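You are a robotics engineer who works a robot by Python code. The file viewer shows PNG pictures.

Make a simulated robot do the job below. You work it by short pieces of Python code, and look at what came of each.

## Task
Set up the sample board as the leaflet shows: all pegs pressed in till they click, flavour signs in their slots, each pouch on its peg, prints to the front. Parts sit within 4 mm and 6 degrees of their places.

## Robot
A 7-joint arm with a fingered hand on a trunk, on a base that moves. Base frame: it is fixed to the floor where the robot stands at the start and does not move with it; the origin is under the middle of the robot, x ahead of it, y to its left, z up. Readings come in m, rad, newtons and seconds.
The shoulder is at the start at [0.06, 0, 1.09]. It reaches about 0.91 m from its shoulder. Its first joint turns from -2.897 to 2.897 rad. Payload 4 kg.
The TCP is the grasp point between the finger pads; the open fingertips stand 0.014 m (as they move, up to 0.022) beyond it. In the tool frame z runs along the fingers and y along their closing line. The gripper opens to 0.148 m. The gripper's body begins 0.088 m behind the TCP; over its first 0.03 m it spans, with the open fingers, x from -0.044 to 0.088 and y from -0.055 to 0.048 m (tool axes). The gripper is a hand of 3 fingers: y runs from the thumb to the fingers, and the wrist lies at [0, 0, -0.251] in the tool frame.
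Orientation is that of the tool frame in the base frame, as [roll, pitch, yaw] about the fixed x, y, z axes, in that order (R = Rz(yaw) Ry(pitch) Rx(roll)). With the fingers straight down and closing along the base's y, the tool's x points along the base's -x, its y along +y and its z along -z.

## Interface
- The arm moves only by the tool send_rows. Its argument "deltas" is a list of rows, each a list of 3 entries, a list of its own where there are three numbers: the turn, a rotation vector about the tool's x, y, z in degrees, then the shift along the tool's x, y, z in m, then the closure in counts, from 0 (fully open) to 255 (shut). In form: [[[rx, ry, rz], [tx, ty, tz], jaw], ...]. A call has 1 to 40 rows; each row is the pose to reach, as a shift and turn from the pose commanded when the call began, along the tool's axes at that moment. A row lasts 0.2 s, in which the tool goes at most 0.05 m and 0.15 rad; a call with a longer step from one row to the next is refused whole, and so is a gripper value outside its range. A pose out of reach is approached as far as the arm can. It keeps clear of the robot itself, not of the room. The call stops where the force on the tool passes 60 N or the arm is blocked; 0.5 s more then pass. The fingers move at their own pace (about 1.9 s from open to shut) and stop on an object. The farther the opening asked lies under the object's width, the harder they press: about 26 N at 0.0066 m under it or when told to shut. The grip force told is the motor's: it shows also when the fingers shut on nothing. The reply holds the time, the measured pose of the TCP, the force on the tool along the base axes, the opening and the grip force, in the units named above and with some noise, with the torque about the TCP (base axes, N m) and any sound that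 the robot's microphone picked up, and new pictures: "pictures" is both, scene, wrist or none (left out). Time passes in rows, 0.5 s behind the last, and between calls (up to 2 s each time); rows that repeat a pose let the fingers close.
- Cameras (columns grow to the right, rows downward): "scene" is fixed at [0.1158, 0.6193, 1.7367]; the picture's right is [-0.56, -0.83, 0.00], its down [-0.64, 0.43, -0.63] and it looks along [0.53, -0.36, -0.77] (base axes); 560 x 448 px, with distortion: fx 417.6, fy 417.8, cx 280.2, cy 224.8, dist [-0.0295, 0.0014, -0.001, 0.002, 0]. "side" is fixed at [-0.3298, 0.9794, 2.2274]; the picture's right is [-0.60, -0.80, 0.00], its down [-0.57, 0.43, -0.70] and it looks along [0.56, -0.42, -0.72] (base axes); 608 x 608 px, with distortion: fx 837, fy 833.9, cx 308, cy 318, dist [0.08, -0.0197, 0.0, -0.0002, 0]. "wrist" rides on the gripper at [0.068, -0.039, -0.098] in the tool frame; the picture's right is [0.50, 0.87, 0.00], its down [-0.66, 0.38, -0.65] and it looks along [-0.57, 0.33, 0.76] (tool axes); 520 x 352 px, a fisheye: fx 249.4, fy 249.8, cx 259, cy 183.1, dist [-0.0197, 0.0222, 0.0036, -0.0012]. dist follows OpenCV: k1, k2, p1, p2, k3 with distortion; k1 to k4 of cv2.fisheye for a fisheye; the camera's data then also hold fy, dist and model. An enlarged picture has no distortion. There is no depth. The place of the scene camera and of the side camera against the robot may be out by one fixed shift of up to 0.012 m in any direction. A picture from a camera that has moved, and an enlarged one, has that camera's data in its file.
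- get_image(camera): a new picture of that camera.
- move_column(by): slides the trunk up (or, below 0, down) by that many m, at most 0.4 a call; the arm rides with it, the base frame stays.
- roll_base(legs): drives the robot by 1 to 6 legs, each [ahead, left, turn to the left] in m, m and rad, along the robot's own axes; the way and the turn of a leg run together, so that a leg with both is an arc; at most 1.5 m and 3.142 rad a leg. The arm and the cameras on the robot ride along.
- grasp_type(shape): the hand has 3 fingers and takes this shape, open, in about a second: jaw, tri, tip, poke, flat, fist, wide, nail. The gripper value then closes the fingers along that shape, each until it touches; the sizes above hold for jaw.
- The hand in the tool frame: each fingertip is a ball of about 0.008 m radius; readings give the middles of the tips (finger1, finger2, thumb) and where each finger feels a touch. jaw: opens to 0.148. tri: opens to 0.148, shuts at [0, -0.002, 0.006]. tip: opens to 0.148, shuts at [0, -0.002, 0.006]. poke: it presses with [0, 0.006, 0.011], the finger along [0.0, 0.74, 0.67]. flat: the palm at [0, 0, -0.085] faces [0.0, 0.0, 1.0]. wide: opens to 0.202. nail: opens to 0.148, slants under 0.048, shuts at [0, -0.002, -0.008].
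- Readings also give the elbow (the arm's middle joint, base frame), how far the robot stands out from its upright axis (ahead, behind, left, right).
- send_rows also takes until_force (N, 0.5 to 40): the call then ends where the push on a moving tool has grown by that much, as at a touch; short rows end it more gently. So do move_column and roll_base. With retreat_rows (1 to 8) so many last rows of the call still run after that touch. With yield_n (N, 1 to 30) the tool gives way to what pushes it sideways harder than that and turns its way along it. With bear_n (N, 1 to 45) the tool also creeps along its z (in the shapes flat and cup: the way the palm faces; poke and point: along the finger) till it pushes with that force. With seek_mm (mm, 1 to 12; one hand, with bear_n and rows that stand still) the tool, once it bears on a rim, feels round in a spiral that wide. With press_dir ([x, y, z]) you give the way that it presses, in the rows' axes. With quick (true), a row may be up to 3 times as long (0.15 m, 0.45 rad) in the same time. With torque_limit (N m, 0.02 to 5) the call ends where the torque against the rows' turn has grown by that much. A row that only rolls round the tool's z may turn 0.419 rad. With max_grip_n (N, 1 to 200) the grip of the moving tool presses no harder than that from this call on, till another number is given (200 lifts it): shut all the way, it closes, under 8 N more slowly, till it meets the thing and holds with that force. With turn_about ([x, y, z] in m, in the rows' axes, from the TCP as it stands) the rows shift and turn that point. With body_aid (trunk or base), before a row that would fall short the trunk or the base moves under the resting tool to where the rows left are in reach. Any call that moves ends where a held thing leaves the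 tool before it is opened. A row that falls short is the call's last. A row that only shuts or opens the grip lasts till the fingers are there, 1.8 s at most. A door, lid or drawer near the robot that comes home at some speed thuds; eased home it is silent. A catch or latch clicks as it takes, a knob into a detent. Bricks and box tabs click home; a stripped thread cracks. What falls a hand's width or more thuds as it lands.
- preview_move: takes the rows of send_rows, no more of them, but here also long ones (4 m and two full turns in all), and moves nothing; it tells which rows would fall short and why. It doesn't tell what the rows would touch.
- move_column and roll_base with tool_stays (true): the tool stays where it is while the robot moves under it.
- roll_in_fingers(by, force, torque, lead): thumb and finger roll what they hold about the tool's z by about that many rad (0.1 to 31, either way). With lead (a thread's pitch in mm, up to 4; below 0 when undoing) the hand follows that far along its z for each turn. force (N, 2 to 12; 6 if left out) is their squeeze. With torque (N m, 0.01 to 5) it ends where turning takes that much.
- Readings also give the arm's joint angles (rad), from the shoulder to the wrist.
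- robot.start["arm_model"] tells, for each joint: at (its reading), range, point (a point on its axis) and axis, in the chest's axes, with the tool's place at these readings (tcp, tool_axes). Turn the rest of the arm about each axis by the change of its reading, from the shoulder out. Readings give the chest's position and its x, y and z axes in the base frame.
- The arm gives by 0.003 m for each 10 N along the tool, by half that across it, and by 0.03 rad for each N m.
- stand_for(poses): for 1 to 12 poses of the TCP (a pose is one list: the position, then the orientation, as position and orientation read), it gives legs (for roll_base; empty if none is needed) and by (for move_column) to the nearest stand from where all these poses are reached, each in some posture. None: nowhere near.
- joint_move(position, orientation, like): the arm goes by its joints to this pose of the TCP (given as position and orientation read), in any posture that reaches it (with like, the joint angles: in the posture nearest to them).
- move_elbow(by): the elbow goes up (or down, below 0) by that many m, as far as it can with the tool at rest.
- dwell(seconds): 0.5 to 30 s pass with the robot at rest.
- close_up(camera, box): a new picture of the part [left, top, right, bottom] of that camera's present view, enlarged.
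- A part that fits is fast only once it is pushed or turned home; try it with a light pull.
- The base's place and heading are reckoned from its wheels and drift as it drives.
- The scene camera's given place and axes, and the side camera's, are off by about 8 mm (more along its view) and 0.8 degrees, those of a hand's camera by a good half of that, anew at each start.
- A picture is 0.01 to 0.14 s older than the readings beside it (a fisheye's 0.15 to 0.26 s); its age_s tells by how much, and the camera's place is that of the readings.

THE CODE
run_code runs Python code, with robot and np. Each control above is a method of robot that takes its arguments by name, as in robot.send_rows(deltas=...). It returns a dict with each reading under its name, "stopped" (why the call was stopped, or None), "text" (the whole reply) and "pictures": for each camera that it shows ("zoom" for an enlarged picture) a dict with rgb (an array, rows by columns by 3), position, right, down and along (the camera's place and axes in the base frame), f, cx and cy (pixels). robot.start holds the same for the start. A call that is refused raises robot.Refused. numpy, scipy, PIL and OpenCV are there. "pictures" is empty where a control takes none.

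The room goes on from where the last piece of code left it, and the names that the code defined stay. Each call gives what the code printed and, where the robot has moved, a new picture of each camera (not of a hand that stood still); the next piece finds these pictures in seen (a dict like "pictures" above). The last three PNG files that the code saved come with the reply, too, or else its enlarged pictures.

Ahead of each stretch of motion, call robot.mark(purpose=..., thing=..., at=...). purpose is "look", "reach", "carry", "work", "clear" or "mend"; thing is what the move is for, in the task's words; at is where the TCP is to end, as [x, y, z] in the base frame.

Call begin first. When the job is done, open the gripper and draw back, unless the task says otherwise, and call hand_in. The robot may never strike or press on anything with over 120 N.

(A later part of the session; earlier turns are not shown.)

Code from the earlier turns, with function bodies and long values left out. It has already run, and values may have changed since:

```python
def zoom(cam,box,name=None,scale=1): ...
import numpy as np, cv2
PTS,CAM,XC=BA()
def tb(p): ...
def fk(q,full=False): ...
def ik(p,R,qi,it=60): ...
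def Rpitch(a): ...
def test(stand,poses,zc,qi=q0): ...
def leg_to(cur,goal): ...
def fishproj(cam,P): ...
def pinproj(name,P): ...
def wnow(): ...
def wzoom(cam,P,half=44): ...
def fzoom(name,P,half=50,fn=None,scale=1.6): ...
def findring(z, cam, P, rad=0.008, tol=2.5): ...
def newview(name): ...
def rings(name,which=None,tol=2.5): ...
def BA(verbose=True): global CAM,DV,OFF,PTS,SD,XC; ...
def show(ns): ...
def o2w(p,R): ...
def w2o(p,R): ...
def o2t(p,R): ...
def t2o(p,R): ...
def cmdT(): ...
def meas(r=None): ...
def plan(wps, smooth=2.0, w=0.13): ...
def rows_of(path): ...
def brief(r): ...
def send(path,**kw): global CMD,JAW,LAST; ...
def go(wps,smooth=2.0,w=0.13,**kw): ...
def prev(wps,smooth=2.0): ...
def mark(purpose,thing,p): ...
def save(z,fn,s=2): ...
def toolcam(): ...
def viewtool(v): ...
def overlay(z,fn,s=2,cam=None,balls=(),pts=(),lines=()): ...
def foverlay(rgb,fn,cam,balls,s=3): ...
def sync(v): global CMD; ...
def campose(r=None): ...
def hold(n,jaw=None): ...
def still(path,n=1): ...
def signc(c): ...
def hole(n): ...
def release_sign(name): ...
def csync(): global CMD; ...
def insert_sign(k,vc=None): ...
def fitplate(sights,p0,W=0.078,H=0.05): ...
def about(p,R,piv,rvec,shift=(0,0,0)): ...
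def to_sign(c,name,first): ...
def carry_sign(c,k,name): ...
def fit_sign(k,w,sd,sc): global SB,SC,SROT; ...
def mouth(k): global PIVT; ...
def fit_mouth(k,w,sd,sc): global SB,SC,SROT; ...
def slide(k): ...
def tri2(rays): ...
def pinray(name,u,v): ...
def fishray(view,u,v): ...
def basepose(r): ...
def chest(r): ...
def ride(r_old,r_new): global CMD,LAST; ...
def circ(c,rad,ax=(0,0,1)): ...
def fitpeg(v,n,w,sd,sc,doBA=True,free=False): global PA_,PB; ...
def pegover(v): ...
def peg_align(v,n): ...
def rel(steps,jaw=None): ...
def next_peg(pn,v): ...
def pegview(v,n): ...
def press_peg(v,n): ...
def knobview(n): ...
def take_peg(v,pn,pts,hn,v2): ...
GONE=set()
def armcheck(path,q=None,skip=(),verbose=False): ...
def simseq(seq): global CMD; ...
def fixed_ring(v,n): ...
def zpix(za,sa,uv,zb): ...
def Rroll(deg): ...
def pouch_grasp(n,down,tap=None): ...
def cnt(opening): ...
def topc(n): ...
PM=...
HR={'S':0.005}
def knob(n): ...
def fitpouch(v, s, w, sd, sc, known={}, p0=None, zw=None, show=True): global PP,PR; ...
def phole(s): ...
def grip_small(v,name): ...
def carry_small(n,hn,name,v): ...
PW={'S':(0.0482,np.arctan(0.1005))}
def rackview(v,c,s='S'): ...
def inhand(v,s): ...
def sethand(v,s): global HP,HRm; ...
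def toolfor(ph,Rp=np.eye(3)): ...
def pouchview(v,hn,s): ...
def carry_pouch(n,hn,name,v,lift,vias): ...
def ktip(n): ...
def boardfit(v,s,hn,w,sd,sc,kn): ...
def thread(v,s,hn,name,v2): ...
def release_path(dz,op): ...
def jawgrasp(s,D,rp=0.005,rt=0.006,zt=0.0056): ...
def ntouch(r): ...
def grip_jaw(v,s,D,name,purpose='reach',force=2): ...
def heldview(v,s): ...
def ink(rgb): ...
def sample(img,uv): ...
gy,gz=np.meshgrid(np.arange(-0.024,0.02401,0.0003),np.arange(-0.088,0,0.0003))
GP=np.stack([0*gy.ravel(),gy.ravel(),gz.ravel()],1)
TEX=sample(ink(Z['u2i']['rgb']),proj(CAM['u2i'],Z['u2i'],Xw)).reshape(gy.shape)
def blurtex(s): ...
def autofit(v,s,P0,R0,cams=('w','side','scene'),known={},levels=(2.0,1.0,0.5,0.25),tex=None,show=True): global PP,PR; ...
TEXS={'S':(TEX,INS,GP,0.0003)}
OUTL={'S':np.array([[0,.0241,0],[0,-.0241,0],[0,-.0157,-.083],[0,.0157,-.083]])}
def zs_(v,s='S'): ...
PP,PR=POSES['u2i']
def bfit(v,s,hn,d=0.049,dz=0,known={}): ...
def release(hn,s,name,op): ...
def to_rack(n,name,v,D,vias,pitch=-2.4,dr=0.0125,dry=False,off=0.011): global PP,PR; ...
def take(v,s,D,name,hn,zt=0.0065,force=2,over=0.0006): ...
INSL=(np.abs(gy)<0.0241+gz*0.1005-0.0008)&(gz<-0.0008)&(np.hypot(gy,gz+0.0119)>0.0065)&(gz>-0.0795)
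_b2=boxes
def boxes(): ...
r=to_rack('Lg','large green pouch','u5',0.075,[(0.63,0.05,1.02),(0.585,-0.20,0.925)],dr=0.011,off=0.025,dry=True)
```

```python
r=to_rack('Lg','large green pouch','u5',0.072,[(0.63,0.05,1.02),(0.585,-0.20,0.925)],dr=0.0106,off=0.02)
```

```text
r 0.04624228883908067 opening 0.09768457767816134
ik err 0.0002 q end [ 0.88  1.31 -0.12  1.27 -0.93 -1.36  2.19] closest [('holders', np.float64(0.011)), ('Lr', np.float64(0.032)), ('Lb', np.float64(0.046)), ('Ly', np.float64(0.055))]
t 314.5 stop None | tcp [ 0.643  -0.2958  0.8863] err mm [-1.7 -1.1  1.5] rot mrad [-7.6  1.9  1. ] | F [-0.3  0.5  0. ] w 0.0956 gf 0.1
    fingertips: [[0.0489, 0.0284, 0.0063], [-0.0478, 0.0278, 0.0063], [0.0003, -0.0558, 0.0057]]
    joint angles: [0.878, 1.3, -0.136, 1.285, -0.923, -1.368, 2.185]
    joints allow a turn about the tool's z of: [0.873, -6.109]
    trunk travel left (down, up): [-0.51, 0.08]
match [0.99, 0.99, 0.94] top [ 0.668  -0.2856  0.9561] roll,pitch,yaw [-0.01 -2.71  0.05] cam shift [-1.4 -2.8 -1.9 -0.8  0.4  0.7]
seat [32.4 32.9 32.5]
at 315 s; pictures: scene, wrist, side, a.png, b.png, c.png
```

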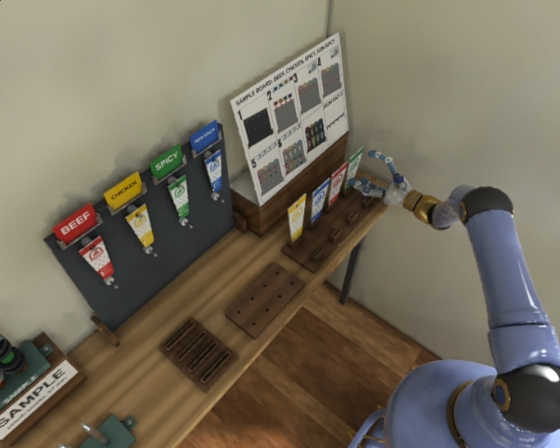

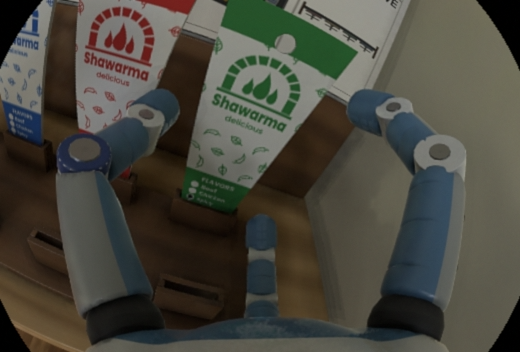

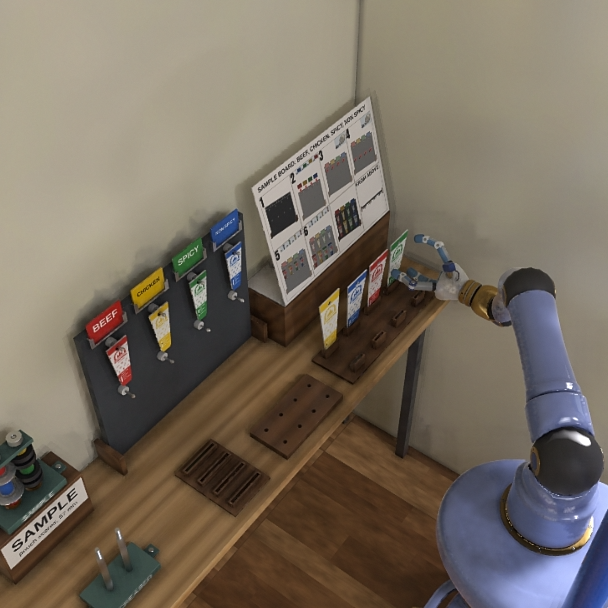

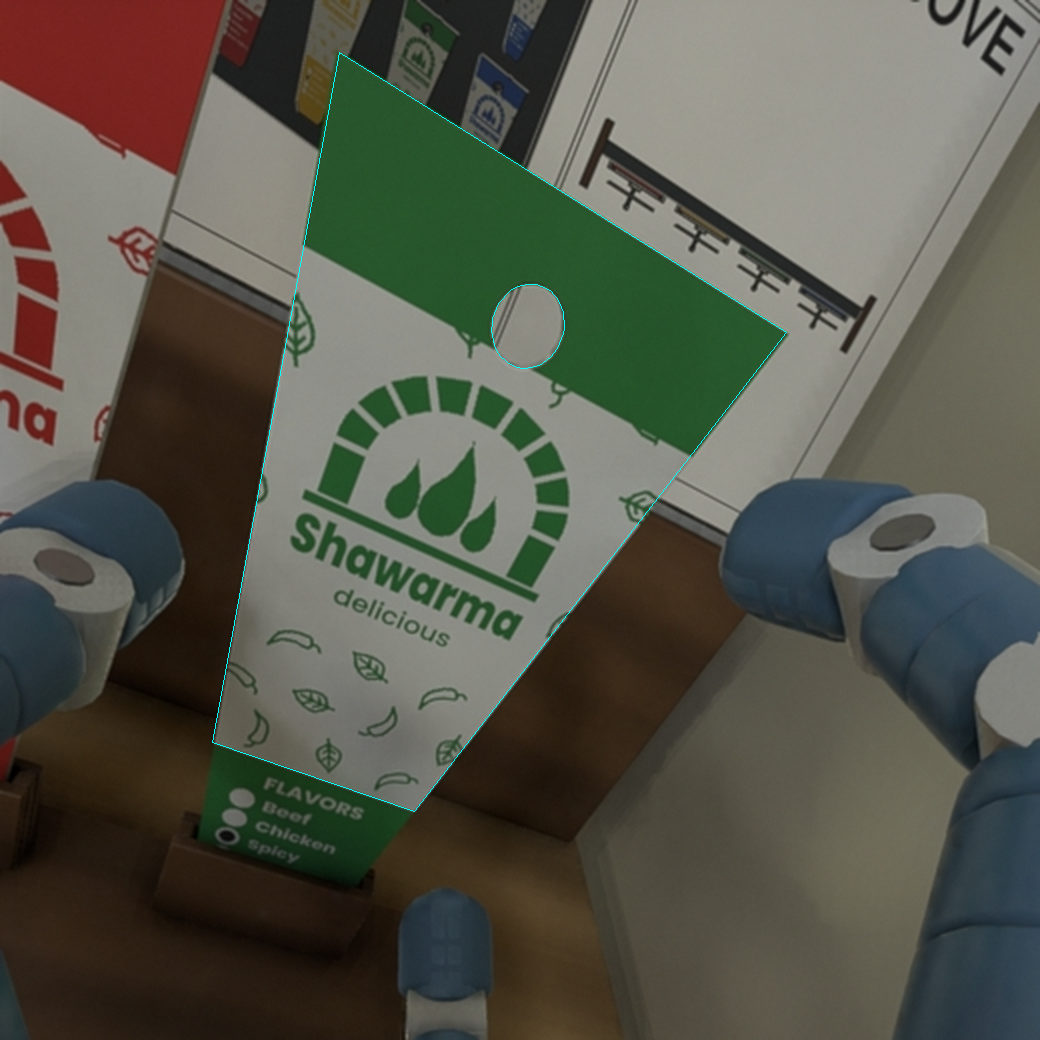

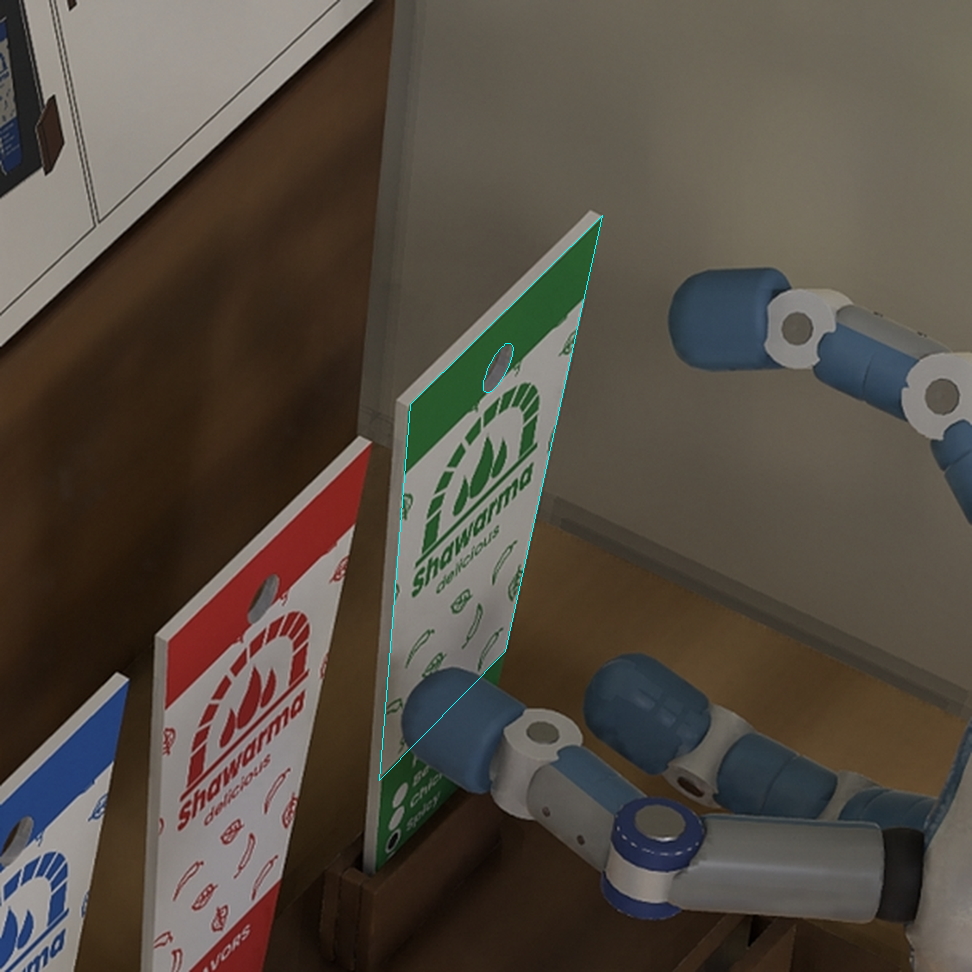

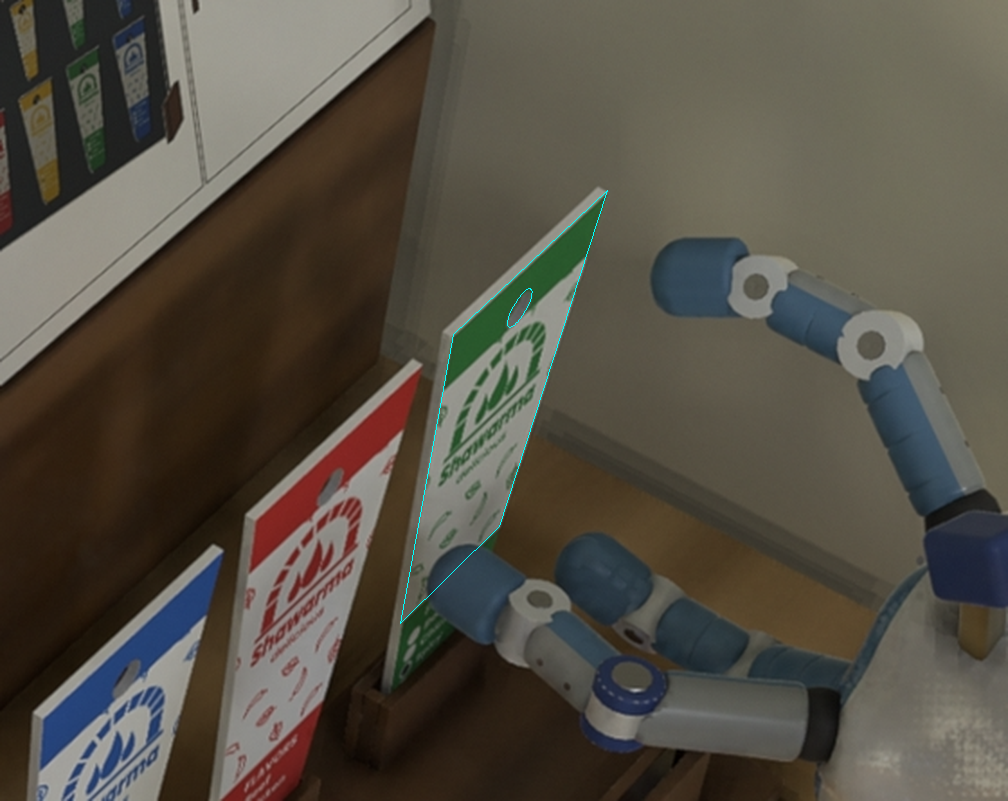

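```python
zl=zoom('wrist',[305,5,385,70]); save(zl,'a.png',2)
print(zl['rgb'].shape)
```

```text
(520, 520, 3)
at 315 s; pictures: a.png
```

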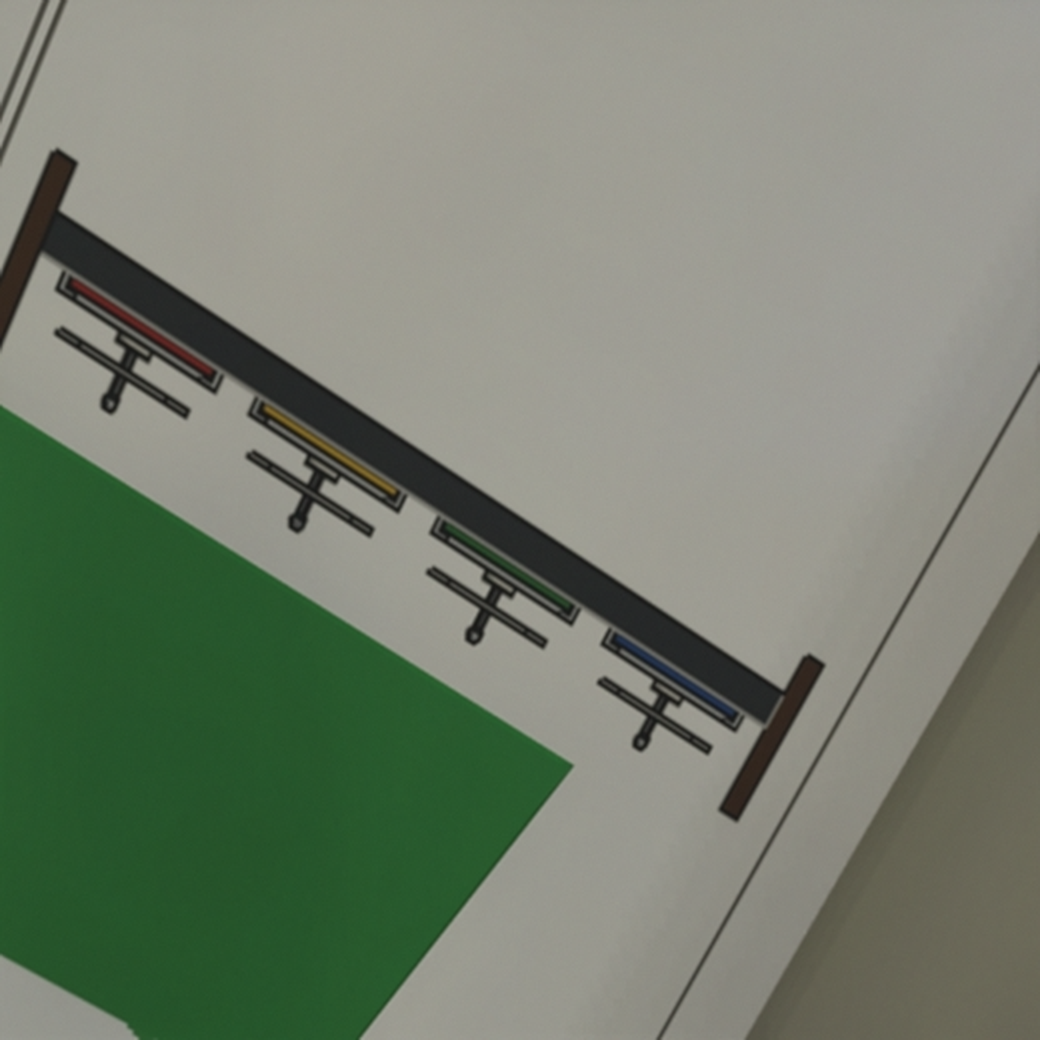

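```python
r=take('u5','L',0.075,'large green pouch','hb2',over=0.0009)
```

```text
sync [-4.5 -2.8  0.3] [-9.3 -0.  -0.4]
from [-25.4  -1.3   4.1]
t 316.5 stop None | tcp [ 0.6667 -0.2945  0.8837] err mm [1.1 1.7 2.8] rot mrad [ 6.5  1.6 -2.9] | F [ 0.2 -0.9 -0.4] w 0.0956 gf 0.1
    fingertips: [[0.0489, 0.0284, 0.0063], [-0.0478, 0.0278, 0.0063], [0.0003, -0.0558, 0.0057]]
    joint angles: [0.857, 1.342, -0.113, 1.196, -0.908, -1.318, 2.22]
    joints allow a turn about the tool's z of: [0.873, -6.109]
    trunk travel left (down, up): [-0.51, 0.08]
match [0.99, 0.95, 0.9] top [ 0.6678 -0.2853  0.9565] roll,pitch,yaw [-0.01 -2.71  0.04] cam shift [ 0.4 -0.5 -1.9 -1.1 -0.9  0.7]
seat [6.3 6.1 6.3] off [-0.2 -0.6 -1. ]
t 318.0 stop None | tcp [ 0.6667 -0.2945  0.8835] err mm [1.1 1.7 2.6] rot mrad [10.2  0.1 -2.9] | F [ 0.4 -0.1  0. ] w 0.0756 gf 2.4
    mean force: [0.05, 0.2, 0.11]
    fingertips: [[0.0345, 0.0204, 0.0054], [-0.0389, 0.0227, 0.0058], [0.0003, -0.0502, 0.0055]]
    touch: [[0.0328, 0.013, 0.0055], -, [0.0014, -0.0431, 0.0059]]
    joint angles: [0.857, 1.342, -0.113, 1.196, -0.908, -1.318, 2.22]
    joints allow a turn about the tool's z of: [0.873, -6.109]
    trunk travel left (down, up): [-0.51, 0.08]
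match [0.99, 0.95, 0.9] top [ 0.6664 -0.2804  0.9575] roll,pitch,yaw [-1.92 -3.41 -0.38] cam shift [ 0.5 -0.4 -1.8 -4.1 -1.2  1.2]
seat closed [5.  6.  5.9]
t 319.3 stop None | tcp [ 0.666  -0.2937  0.8917] err mm [0.2 2.1 0.8] rot mrad [8.5 1.3 0.1] | F [0.6 0.8 0.2] w 0.0722 gf 2.3
    fingertips: [[0.0315, 0.0196, 0.0061], [-0.0363, 0.0212, 0.0055], [0.0005, -0.0482, 0.0062]]
    touch: [[0.0326, 0.0146, 0.0062], [-0.037, 0.017, 0.0059], [0.0021, -0.0421, 0.0055]]
    joint angles: [0.857, 1.318, -0.115, 1.215, -0.911, -1.314, 2.225]
    joints allow a turn about the tool's z of: [0.873, -6.109]
    trunk travel left (down, up): [-0.51, 0.08]
match [0.99, 0.95, 0.89] top [ 0.6653 -0.2806  0.9675] roll,pitch,yaw [-2.09 -3.63 -0.28] cam shift [ 0.6 -1.7 -2.3 -1.1 -0.8  0.8]
seat lifted [4.6 5.8 5.4]
at 319 s; pictures: scene, wrist, side, a.png, b.png, c.png
```

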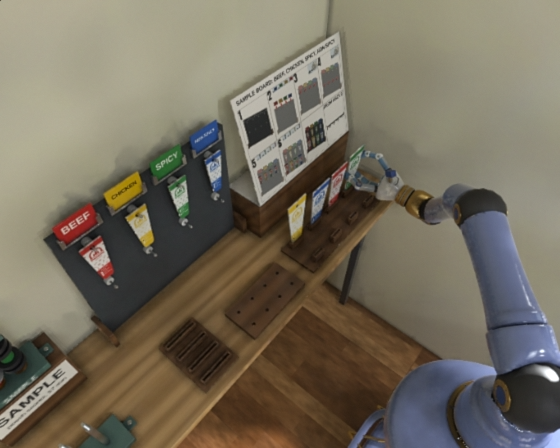

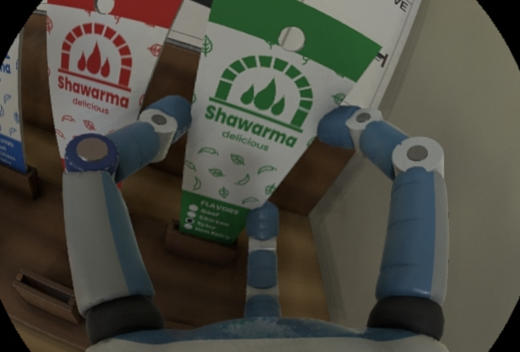

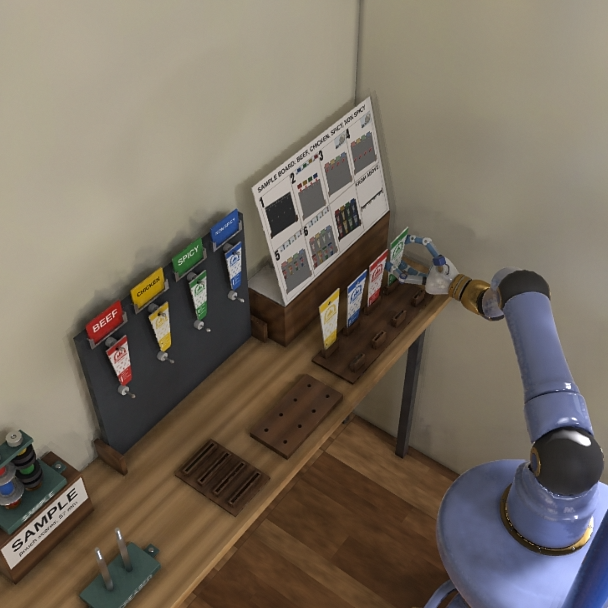

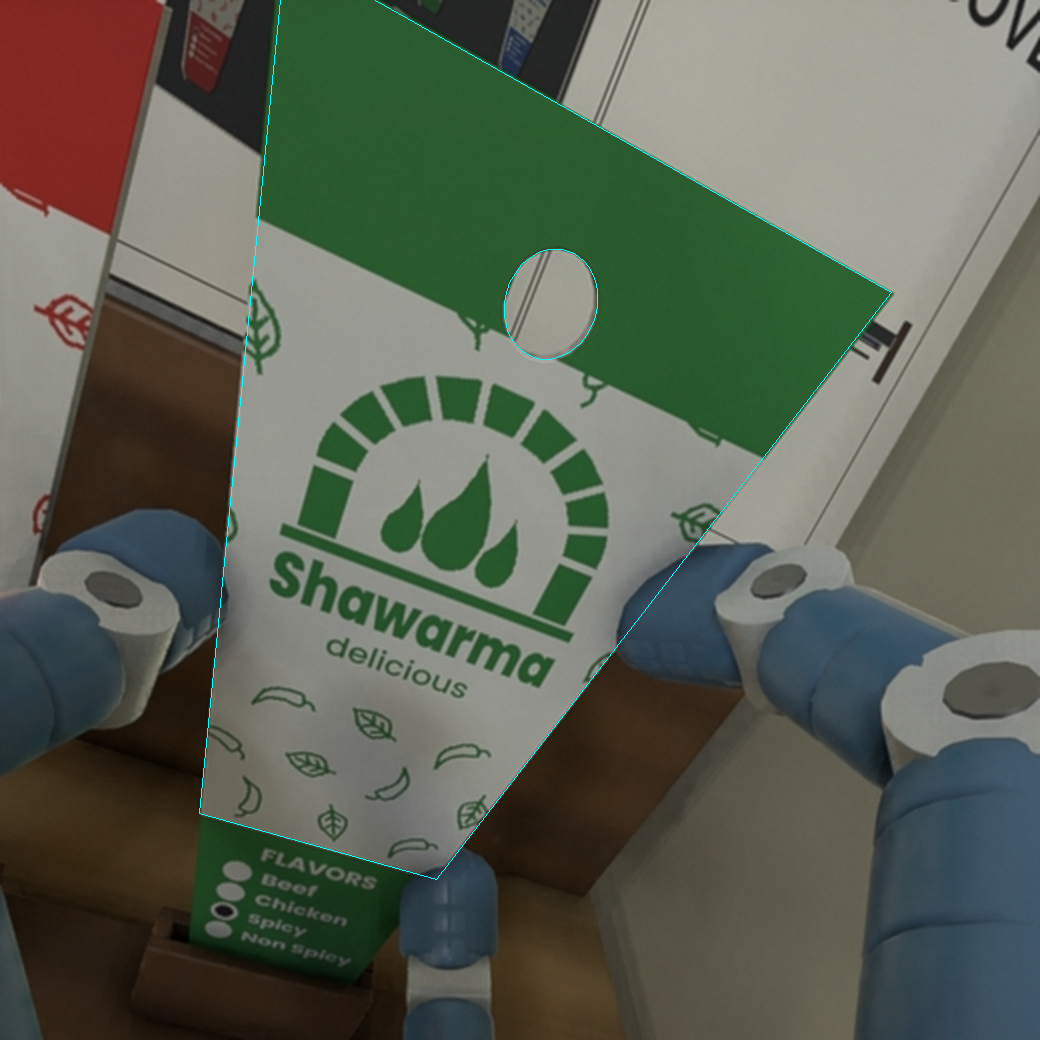

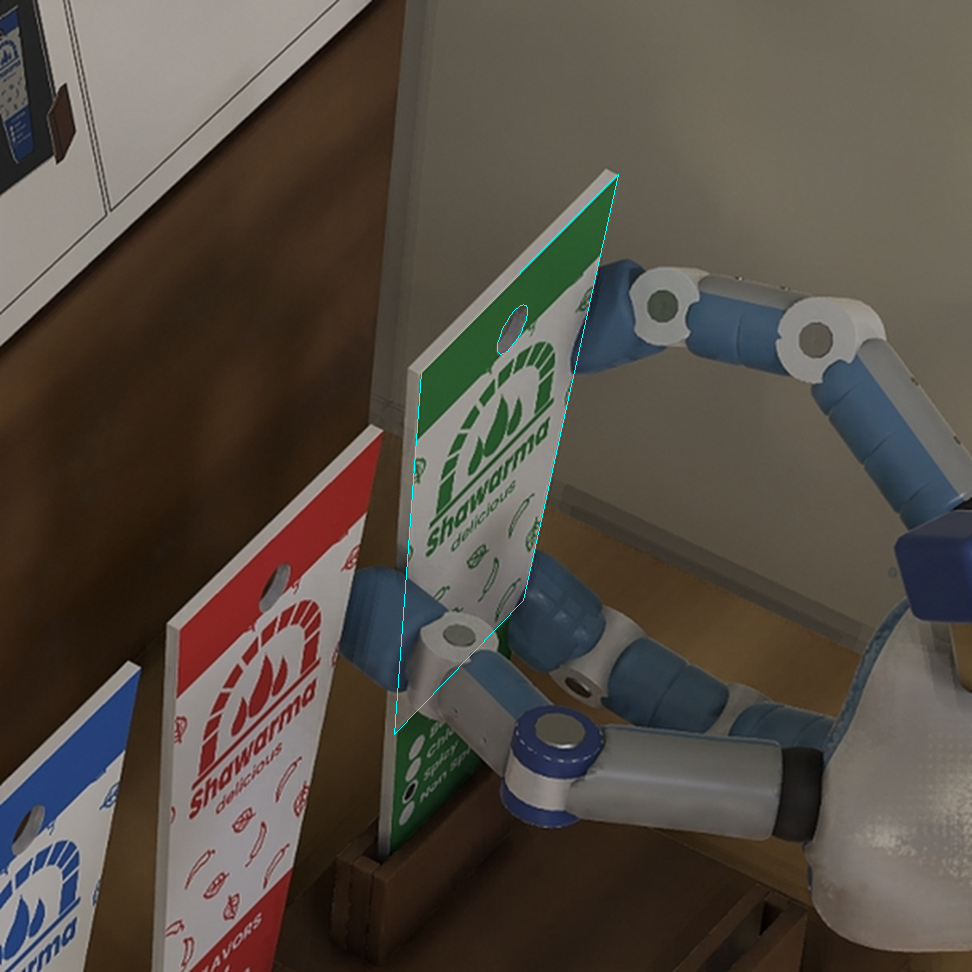

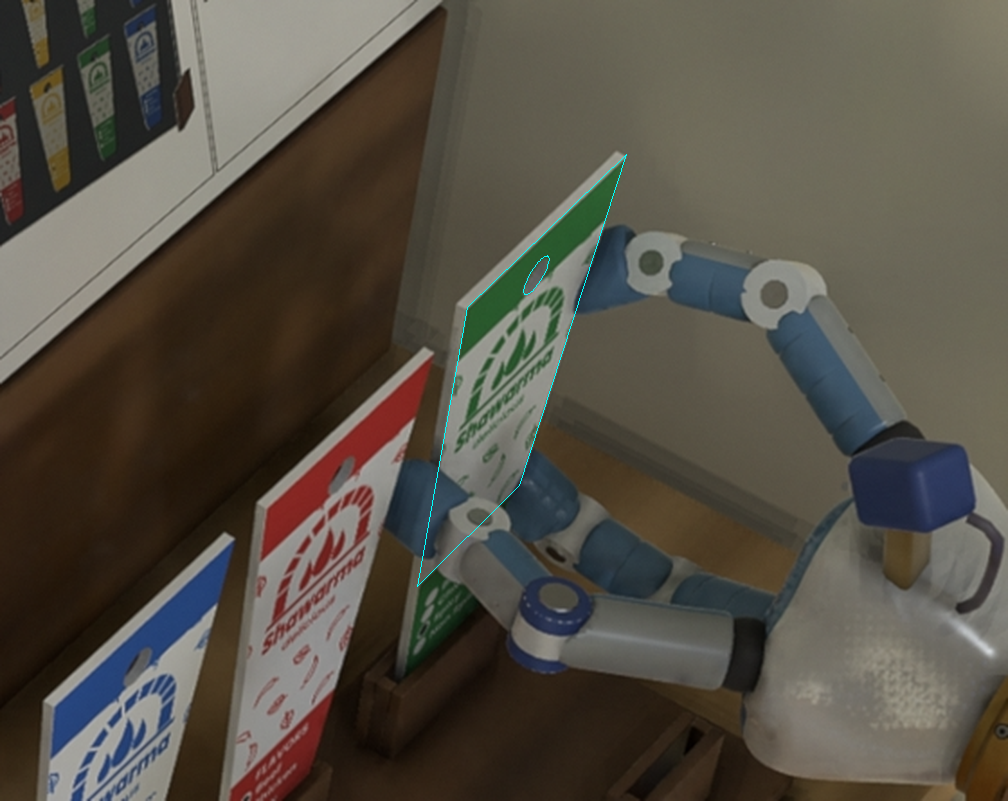

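```python
p,R=cmdT()
r=send(plan([(p+np.array([0,0,1.])*0.008+[-0.0002,0,0],None,None,0.003)],1))
heldview('u5e','L'); autofit('u5e','L',PP+[0,0,0.008],PR); print('seat',zs_('u5e','L')); sethand('u5e','L'); print(HP, PP+PR@[0.0015,0,-0.167])
```

```text
t 320.3 stop None | tcp [ 0.6678 -0.2944  0.9014] err mm [2.2 1.5 2.5] rot mrad [10.2  0.2 -3.9] | F [-0.5  0.9 -0.9] w 0.0721 gf 1.7
    fingertips: [[0.0315, 0.0196, 0.0061], [-0.0369, 0.0213, 0.0057], [0.0005, -0.0482, 0.0062]]
    touch: [[0.032, 0.0147, 0.0062], [-0.0373, 0.0171, 0.0064], [0.0019, -0.0425, 0.0059]]
    joint angles: [0.857, 1.297, -0.115, 1.229, -0.915, -1.311, 2.232]
    joints allow a turn about the tool's z of: [0.873, -6.109]
    trunk travel left (down, up): [-0.51, 0.08]
match [0.99, 0.95, 0.89] top [ 0.6659 -0.2806  0.9761] roll,pitch,yaw [-2.3  -3.43 -0.13] cam shift [ 0.  -1.6 -1.5 -0.8 -0.6  0.7]
seat [4.9 5.8 5.4]
[ 0.058  -0.0204  0.0048] [ 0.6774 -0.2873  0.8097]
at 320 s; pictures: scene, wrist, side, a.png, b.png, c.png
```

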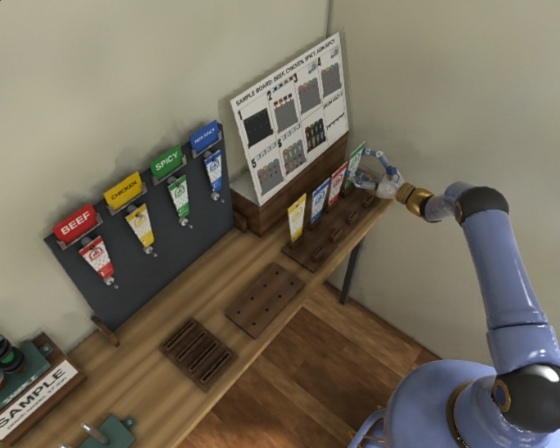

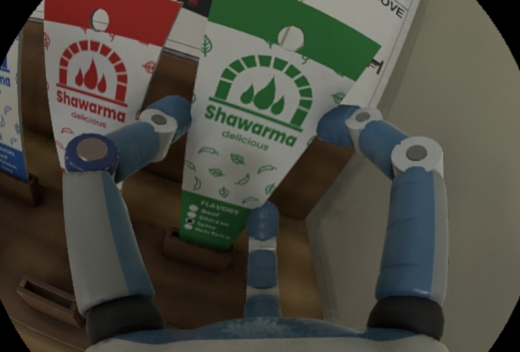

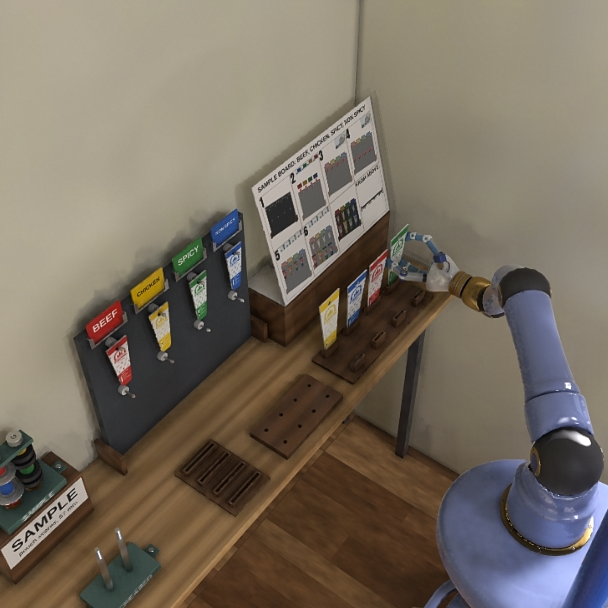

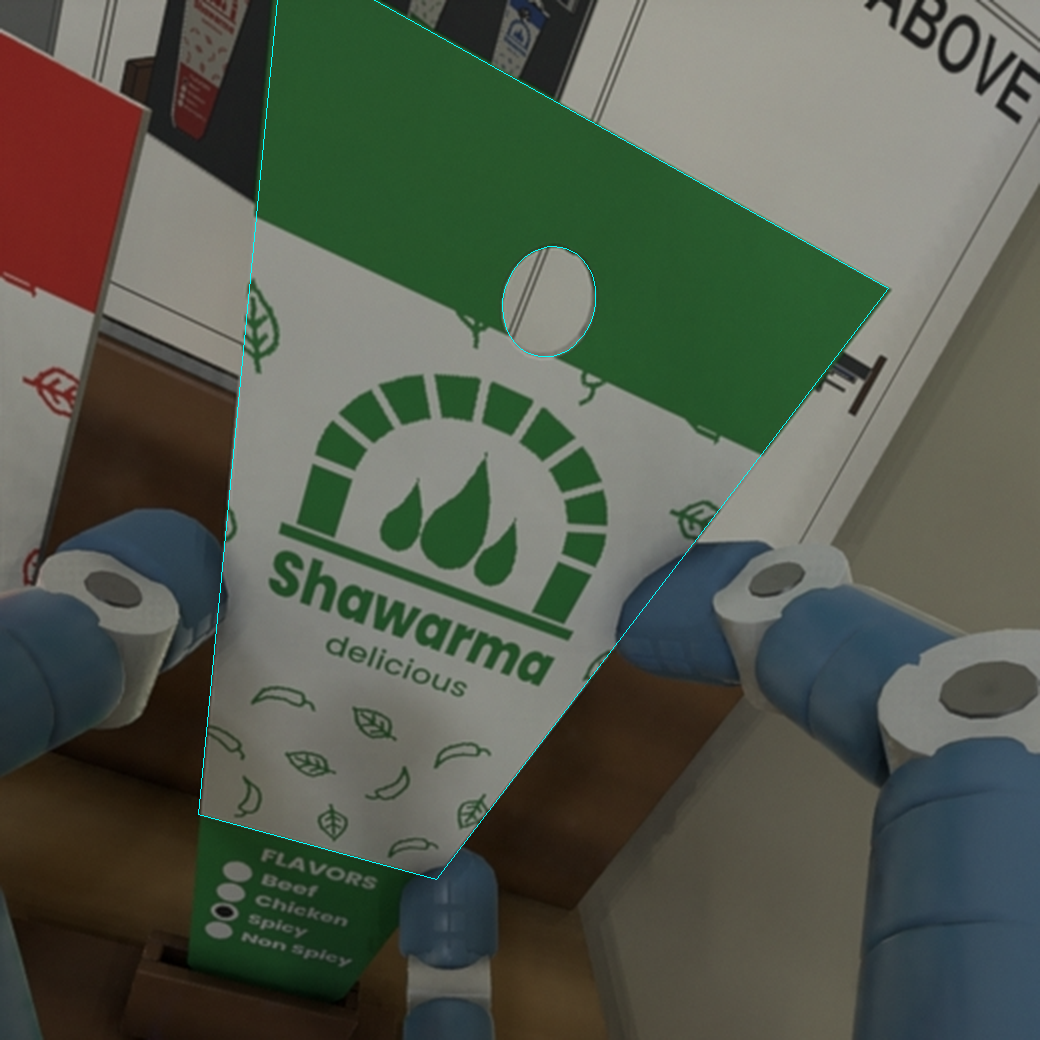

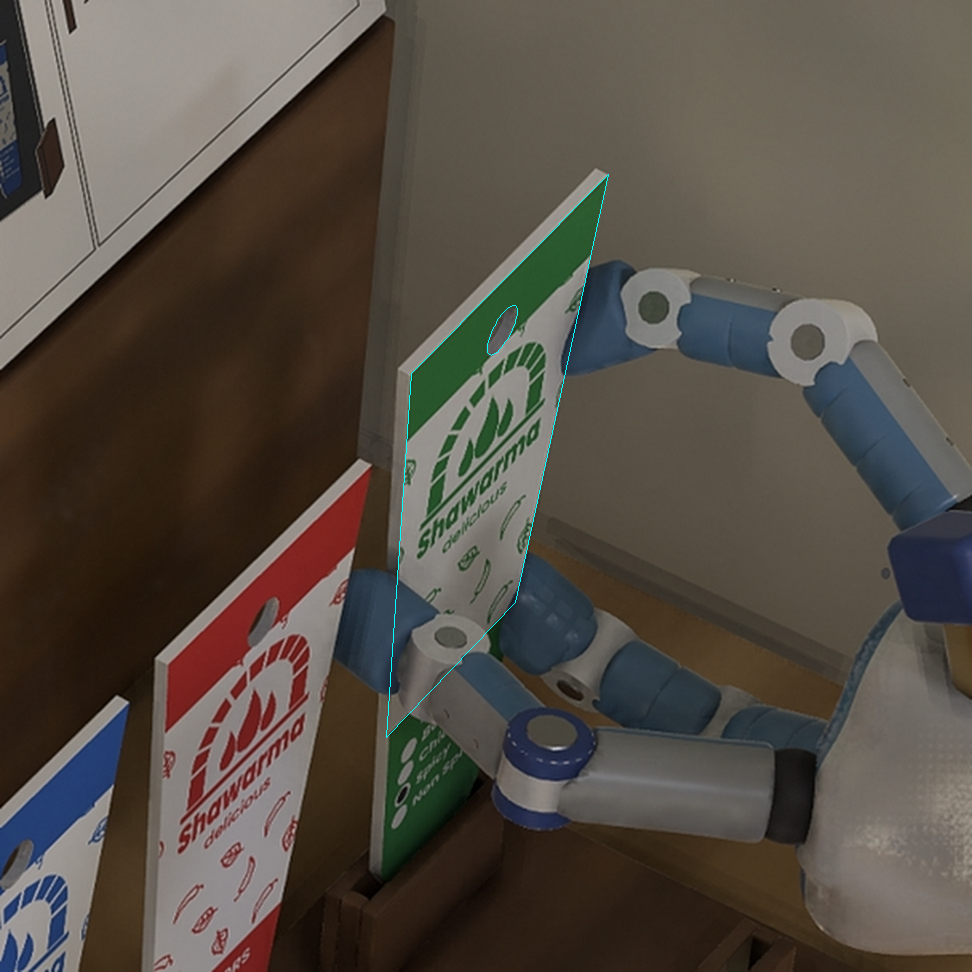

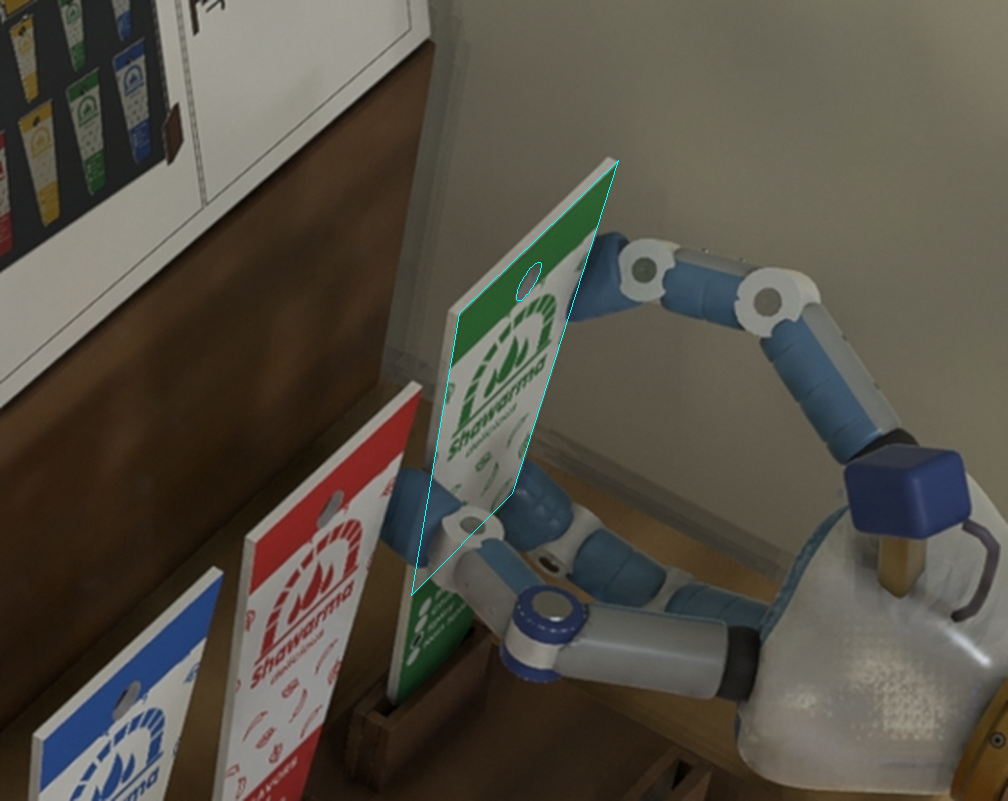

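```python
import inspect
print(cmdT()); print(PP,PR); print(HP,HRm); print(PM); print(PW)
for k in range(4): print(k,hole('hb%d'%k),hole('ht%d'%k))
```

```text
(array([ 0.6656, -0.2958,  0.8989]), array([[-0.0469,  0.0057,  0.9989],
       [-0.0998, -0.995 ,  0.0009],
       [ 0.9939, -0.0997,  0.0473]]))
[ 0.6659 -0.2806  0.9761] [[ 0.9982  0.0035 -0.0598]
 [-0.0011  0.9992  0.0402]
 [ 0.0599 -0.0401  0.9974]]
[ 0.058  -0.0204  0.0048] [[ 0.0109 -0.1477  0.989 ]
 [ 0.0003 -0.989  -0.1478]
 [ 0.9999  0.0019 -0.0107]]
{'S': {'TL': [0, 0.0241, 0], 'TR': [0, -0.0241, 0], 'aL': [0, 0.0227, -0.0138], 'aR': [0, -0.0227, -0.0138], 'bL': [0, 0.0164, -0.0766], 'bR': [0, -0.0164, -0.0766], 'h': [0, 0, -0.0119]}, 'L': {'TL': [np.float64(0.0), np.float64(0.03615), np.float64(0.0)], 'TR': [np.float64(0.0), np.float64(-0.03615), np.float64(0.0)], 'aL': [np.float64(0.0), np.float64(0.034050000000000004), np.float64(-0.0207)], 'aR': [np.float64(0.0), np.float64(-0.034050000000000004), np.float64(-0.0207)], 'bL': [np.float64(0.0), np.float64(0.024600000000000004), np.float64(-0.1149)], 'bR': [np.float64(0.0), np.float64(-0.024600000000000004), np.float64(-0.1149)], 'h': [0, 0, -0.016]}}
{'S': (0.0482, np.float64(0.10016367744948923)), 'L': (0.0722, np.float64(0.10016367744948923))}
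0 [0.8559 0.4232 0.9649] [0.8559 0.4233 1.0999]
1 [0.8559 0.3151 0.9649] [0.8559 0.3151 1.0999]
2 [0.8559 0.2069 0.9648] [0.8559 0.2069 1.0999]
3 [0.8559 0.0987 0.9648] [0.8559 0.0988 1.1   ]
at 320 s; pictures: none, as the robot has not moved
```

```python
def carry_L(n,hn,name,v,lift,vias,dry=False):
    p,R=cmdT(); a=PR[:,2]; h=hole(hn); H,RH=toolfor(h+[-0.052,0,0])
    GONE.add(n)
    wps=[(p+a*lift,None,None,0.006),(p+a*(lift+0.02),None,None,0.016)]+[(np.array(q,float),RH,None,0.034) for q in vias]
    wps+=[(H+[-0.030,0,0.006],RH,None,0.034),(H+[-0.007,0,0],None,None,0.016),(H,None,None,0.006)]
    path=still(plan(wps,2.5)); t=robot.preview_move(deltas=rows_of(path)[:40])['text']; armcheck(path,skip=('table',))
    if dry:
        for pk,Rk,j in path: print(np.round(o2t(pk,Rk)[0],3))
        print(t); return
    if 'every row is in reach' not in t or len(path)>40: print(len(path),t); return
    mark('carry',name,toolfor(h+[-0.021,0,-0.003])[0])
    r=send(path); pouchview(v,hn,n[0]); return r
carry_L('Lg','hb2','large green pouch','v5',0.012,[(0.622,-0.296,0.937),(0.622,0.06,0.937),(0.72,0.16,0.93)],dry=True)
print({k:(np.round(a,3),np.round(b,3)) for k,(a,b) in boxes().items()})
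```

```text
ik err 0.0002 q end [ 0.16  1.13  0.34  1.69 -0.01 -1.21  1.42] closest [('Lr', np.float64(0.019)), ('holders', np.float64(0.025)), ('Lb', np.float64(0.031)), ('Ly', np.float64(0.046))]
[ 0.665 -0.296  0.9  ]
[ 0.665 -0.296  0.903]
[ 0.665 -0.295  0.911]
[ 0.661 -0.295  0.921]
[ 0.648 -0.294  0.93 ]
[ 0.632 -0.283  0.936]
[ 0.623 -0.261  0.937]
[ 0.622 -0.228  0.937]
[ 0.622 -0.195  0.937]
[ 0.622 -0.163  0.937]
[ 0.622 -0.13   0.937]
[ 0.622 -0.097  0.937]
[ 0.622 -0.064  0.937]
[ 0.622 -0.031  0.937]
[0.622 0.002 0.937]
[0.623 0.034 0.937]
[0.633 0.063 0.936]
[0.65  0.089 0.935]
[0.673 0.112 0.933]
[0.696 0.135 0.932]
[0.72  0.157 0.927]
[0.744 0.177 0.92 ]
[0.766 0.189 0.912]
[0.783 0.195 0.907]
[0.793 0.195 0.905]
[0.797 0.195 0.904]
[0.799 0.195 0.904]
[0.799 0.195 0.904]
every row is in reach
fingertips at the last pose, as now bent (base frame): [[0.725, 0.39, 0.938], [0.722, 0.398, 0.87], [0.705, 0.458, 0.916]]
{'Lr': (array([ 0.666, -0.234,  0.79 ]), array([ 0.672, -0.161,  0.957])), 'Lb': (array([ 0.666, -0.148,  0.79 ]), array([ 0.672, -0.075,  0.958])), 'Ly': (array([ 0.681, -0.062,  0.79 ]), array([0.687, 0.01 , 0.957])), 'table': (array([ 0.549, -0.41 ,  0.74 ]), array([0.9  , 1.2  , 0.795])), 'leaflet': (array([ 0.768, -0.4  ,  0.78 ]), array([0.9  , 0.018, 1.2  ])), 'wall': (array([-1. , -0.6,  0. ]), array([ 0.9 , -0.42,  2.  ])), 'holders': (array([ 0.593, -0.31 ,  0.78 ]), array([ 0.61 , -0.003,  0.814]))}
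at 320 s; pictures: scene, wrist, side
```

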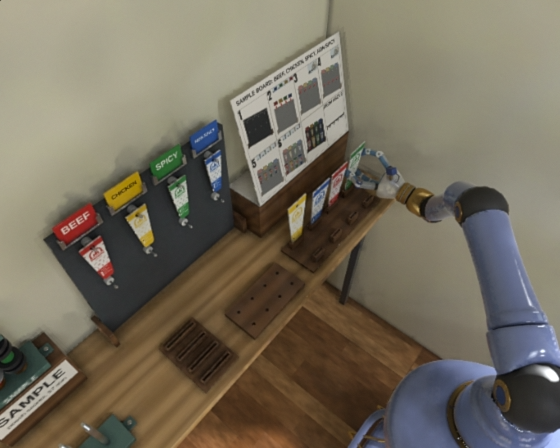

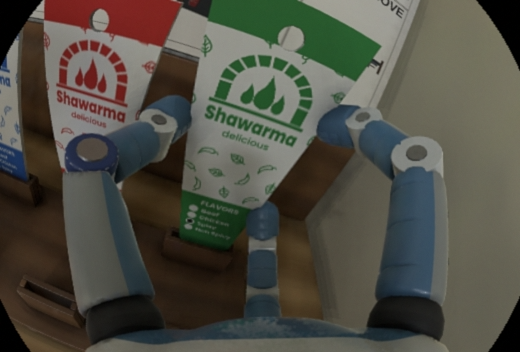

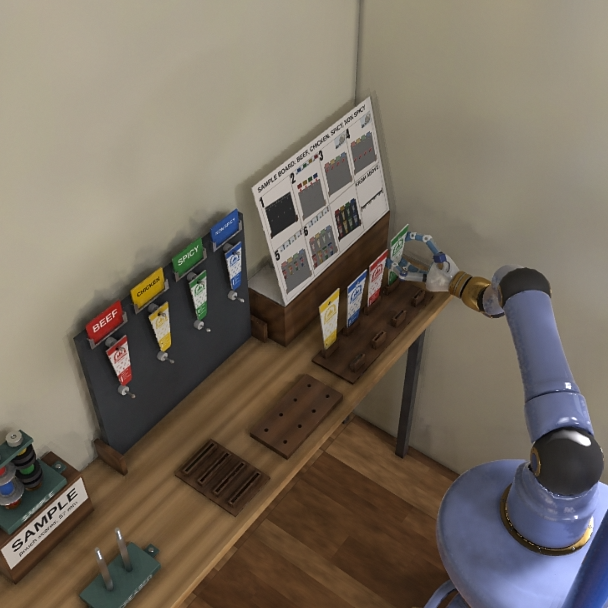

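```python
r=carry_L('Lg','hb2','large green pouch','v5',0.012,[(0.622,-0.296,0.937),(0.622,0.06,0.937),(0.72,0.16,0.93)])
bfit('v5','L','hb2',d=0.050)
```

```text
ik err 0.0002 q end [ 0.16  1.13  0.34  1.69 -0.01 -1.21  1.42] closest [('Lr', np.float64(0.019)), ('holders', np.float64(0.025)), ('Lb', np.float64(0.031)), ('Ly', np.float64(0.046))]
t 326.2 stop None | tcp [0.8018 0.196  0.9099] err mm [3.3 0.7 5.5] rot mrad [9.  1.6 0.2] | F [-0.9  0.2  0. ] w 0.0716 gf 2.2
    fingertips: [[0.0315, 0.0196, 0.0061], [-0.0369, 0.0213, 0.0057], [0.0005, -0.0482, 0.0062]]
    touch: [[0.0323, 0.0139, 0.0059], [-0.0361, 0.0172, 0.0054], [0.0017, -0.0417, 0.0063]]
    joint angles: [0.148, 1.124, 0.335, 1.677, 0.0, -1.196, 1.426]
    joints allow a turn about the tool's z of: [2.793, -6.283]
    trunk travel left (down, up): [-0.51, 0.08]
match [0.99, 0.98, 0.97] top [0.8054 0.2085 0.9858] roll,pitch,yaw [ 0.37 -0.24  0.07] cam shift [-1.2  0.3 -1.3 -0.7 -2.3  0.3]
seat [5.  6.1 5.6] hole from peg foot mm [-48.94   1.75   5.04]
at 326 s; pictures: scene, wrist, side, a.png, b.png, c.png
```

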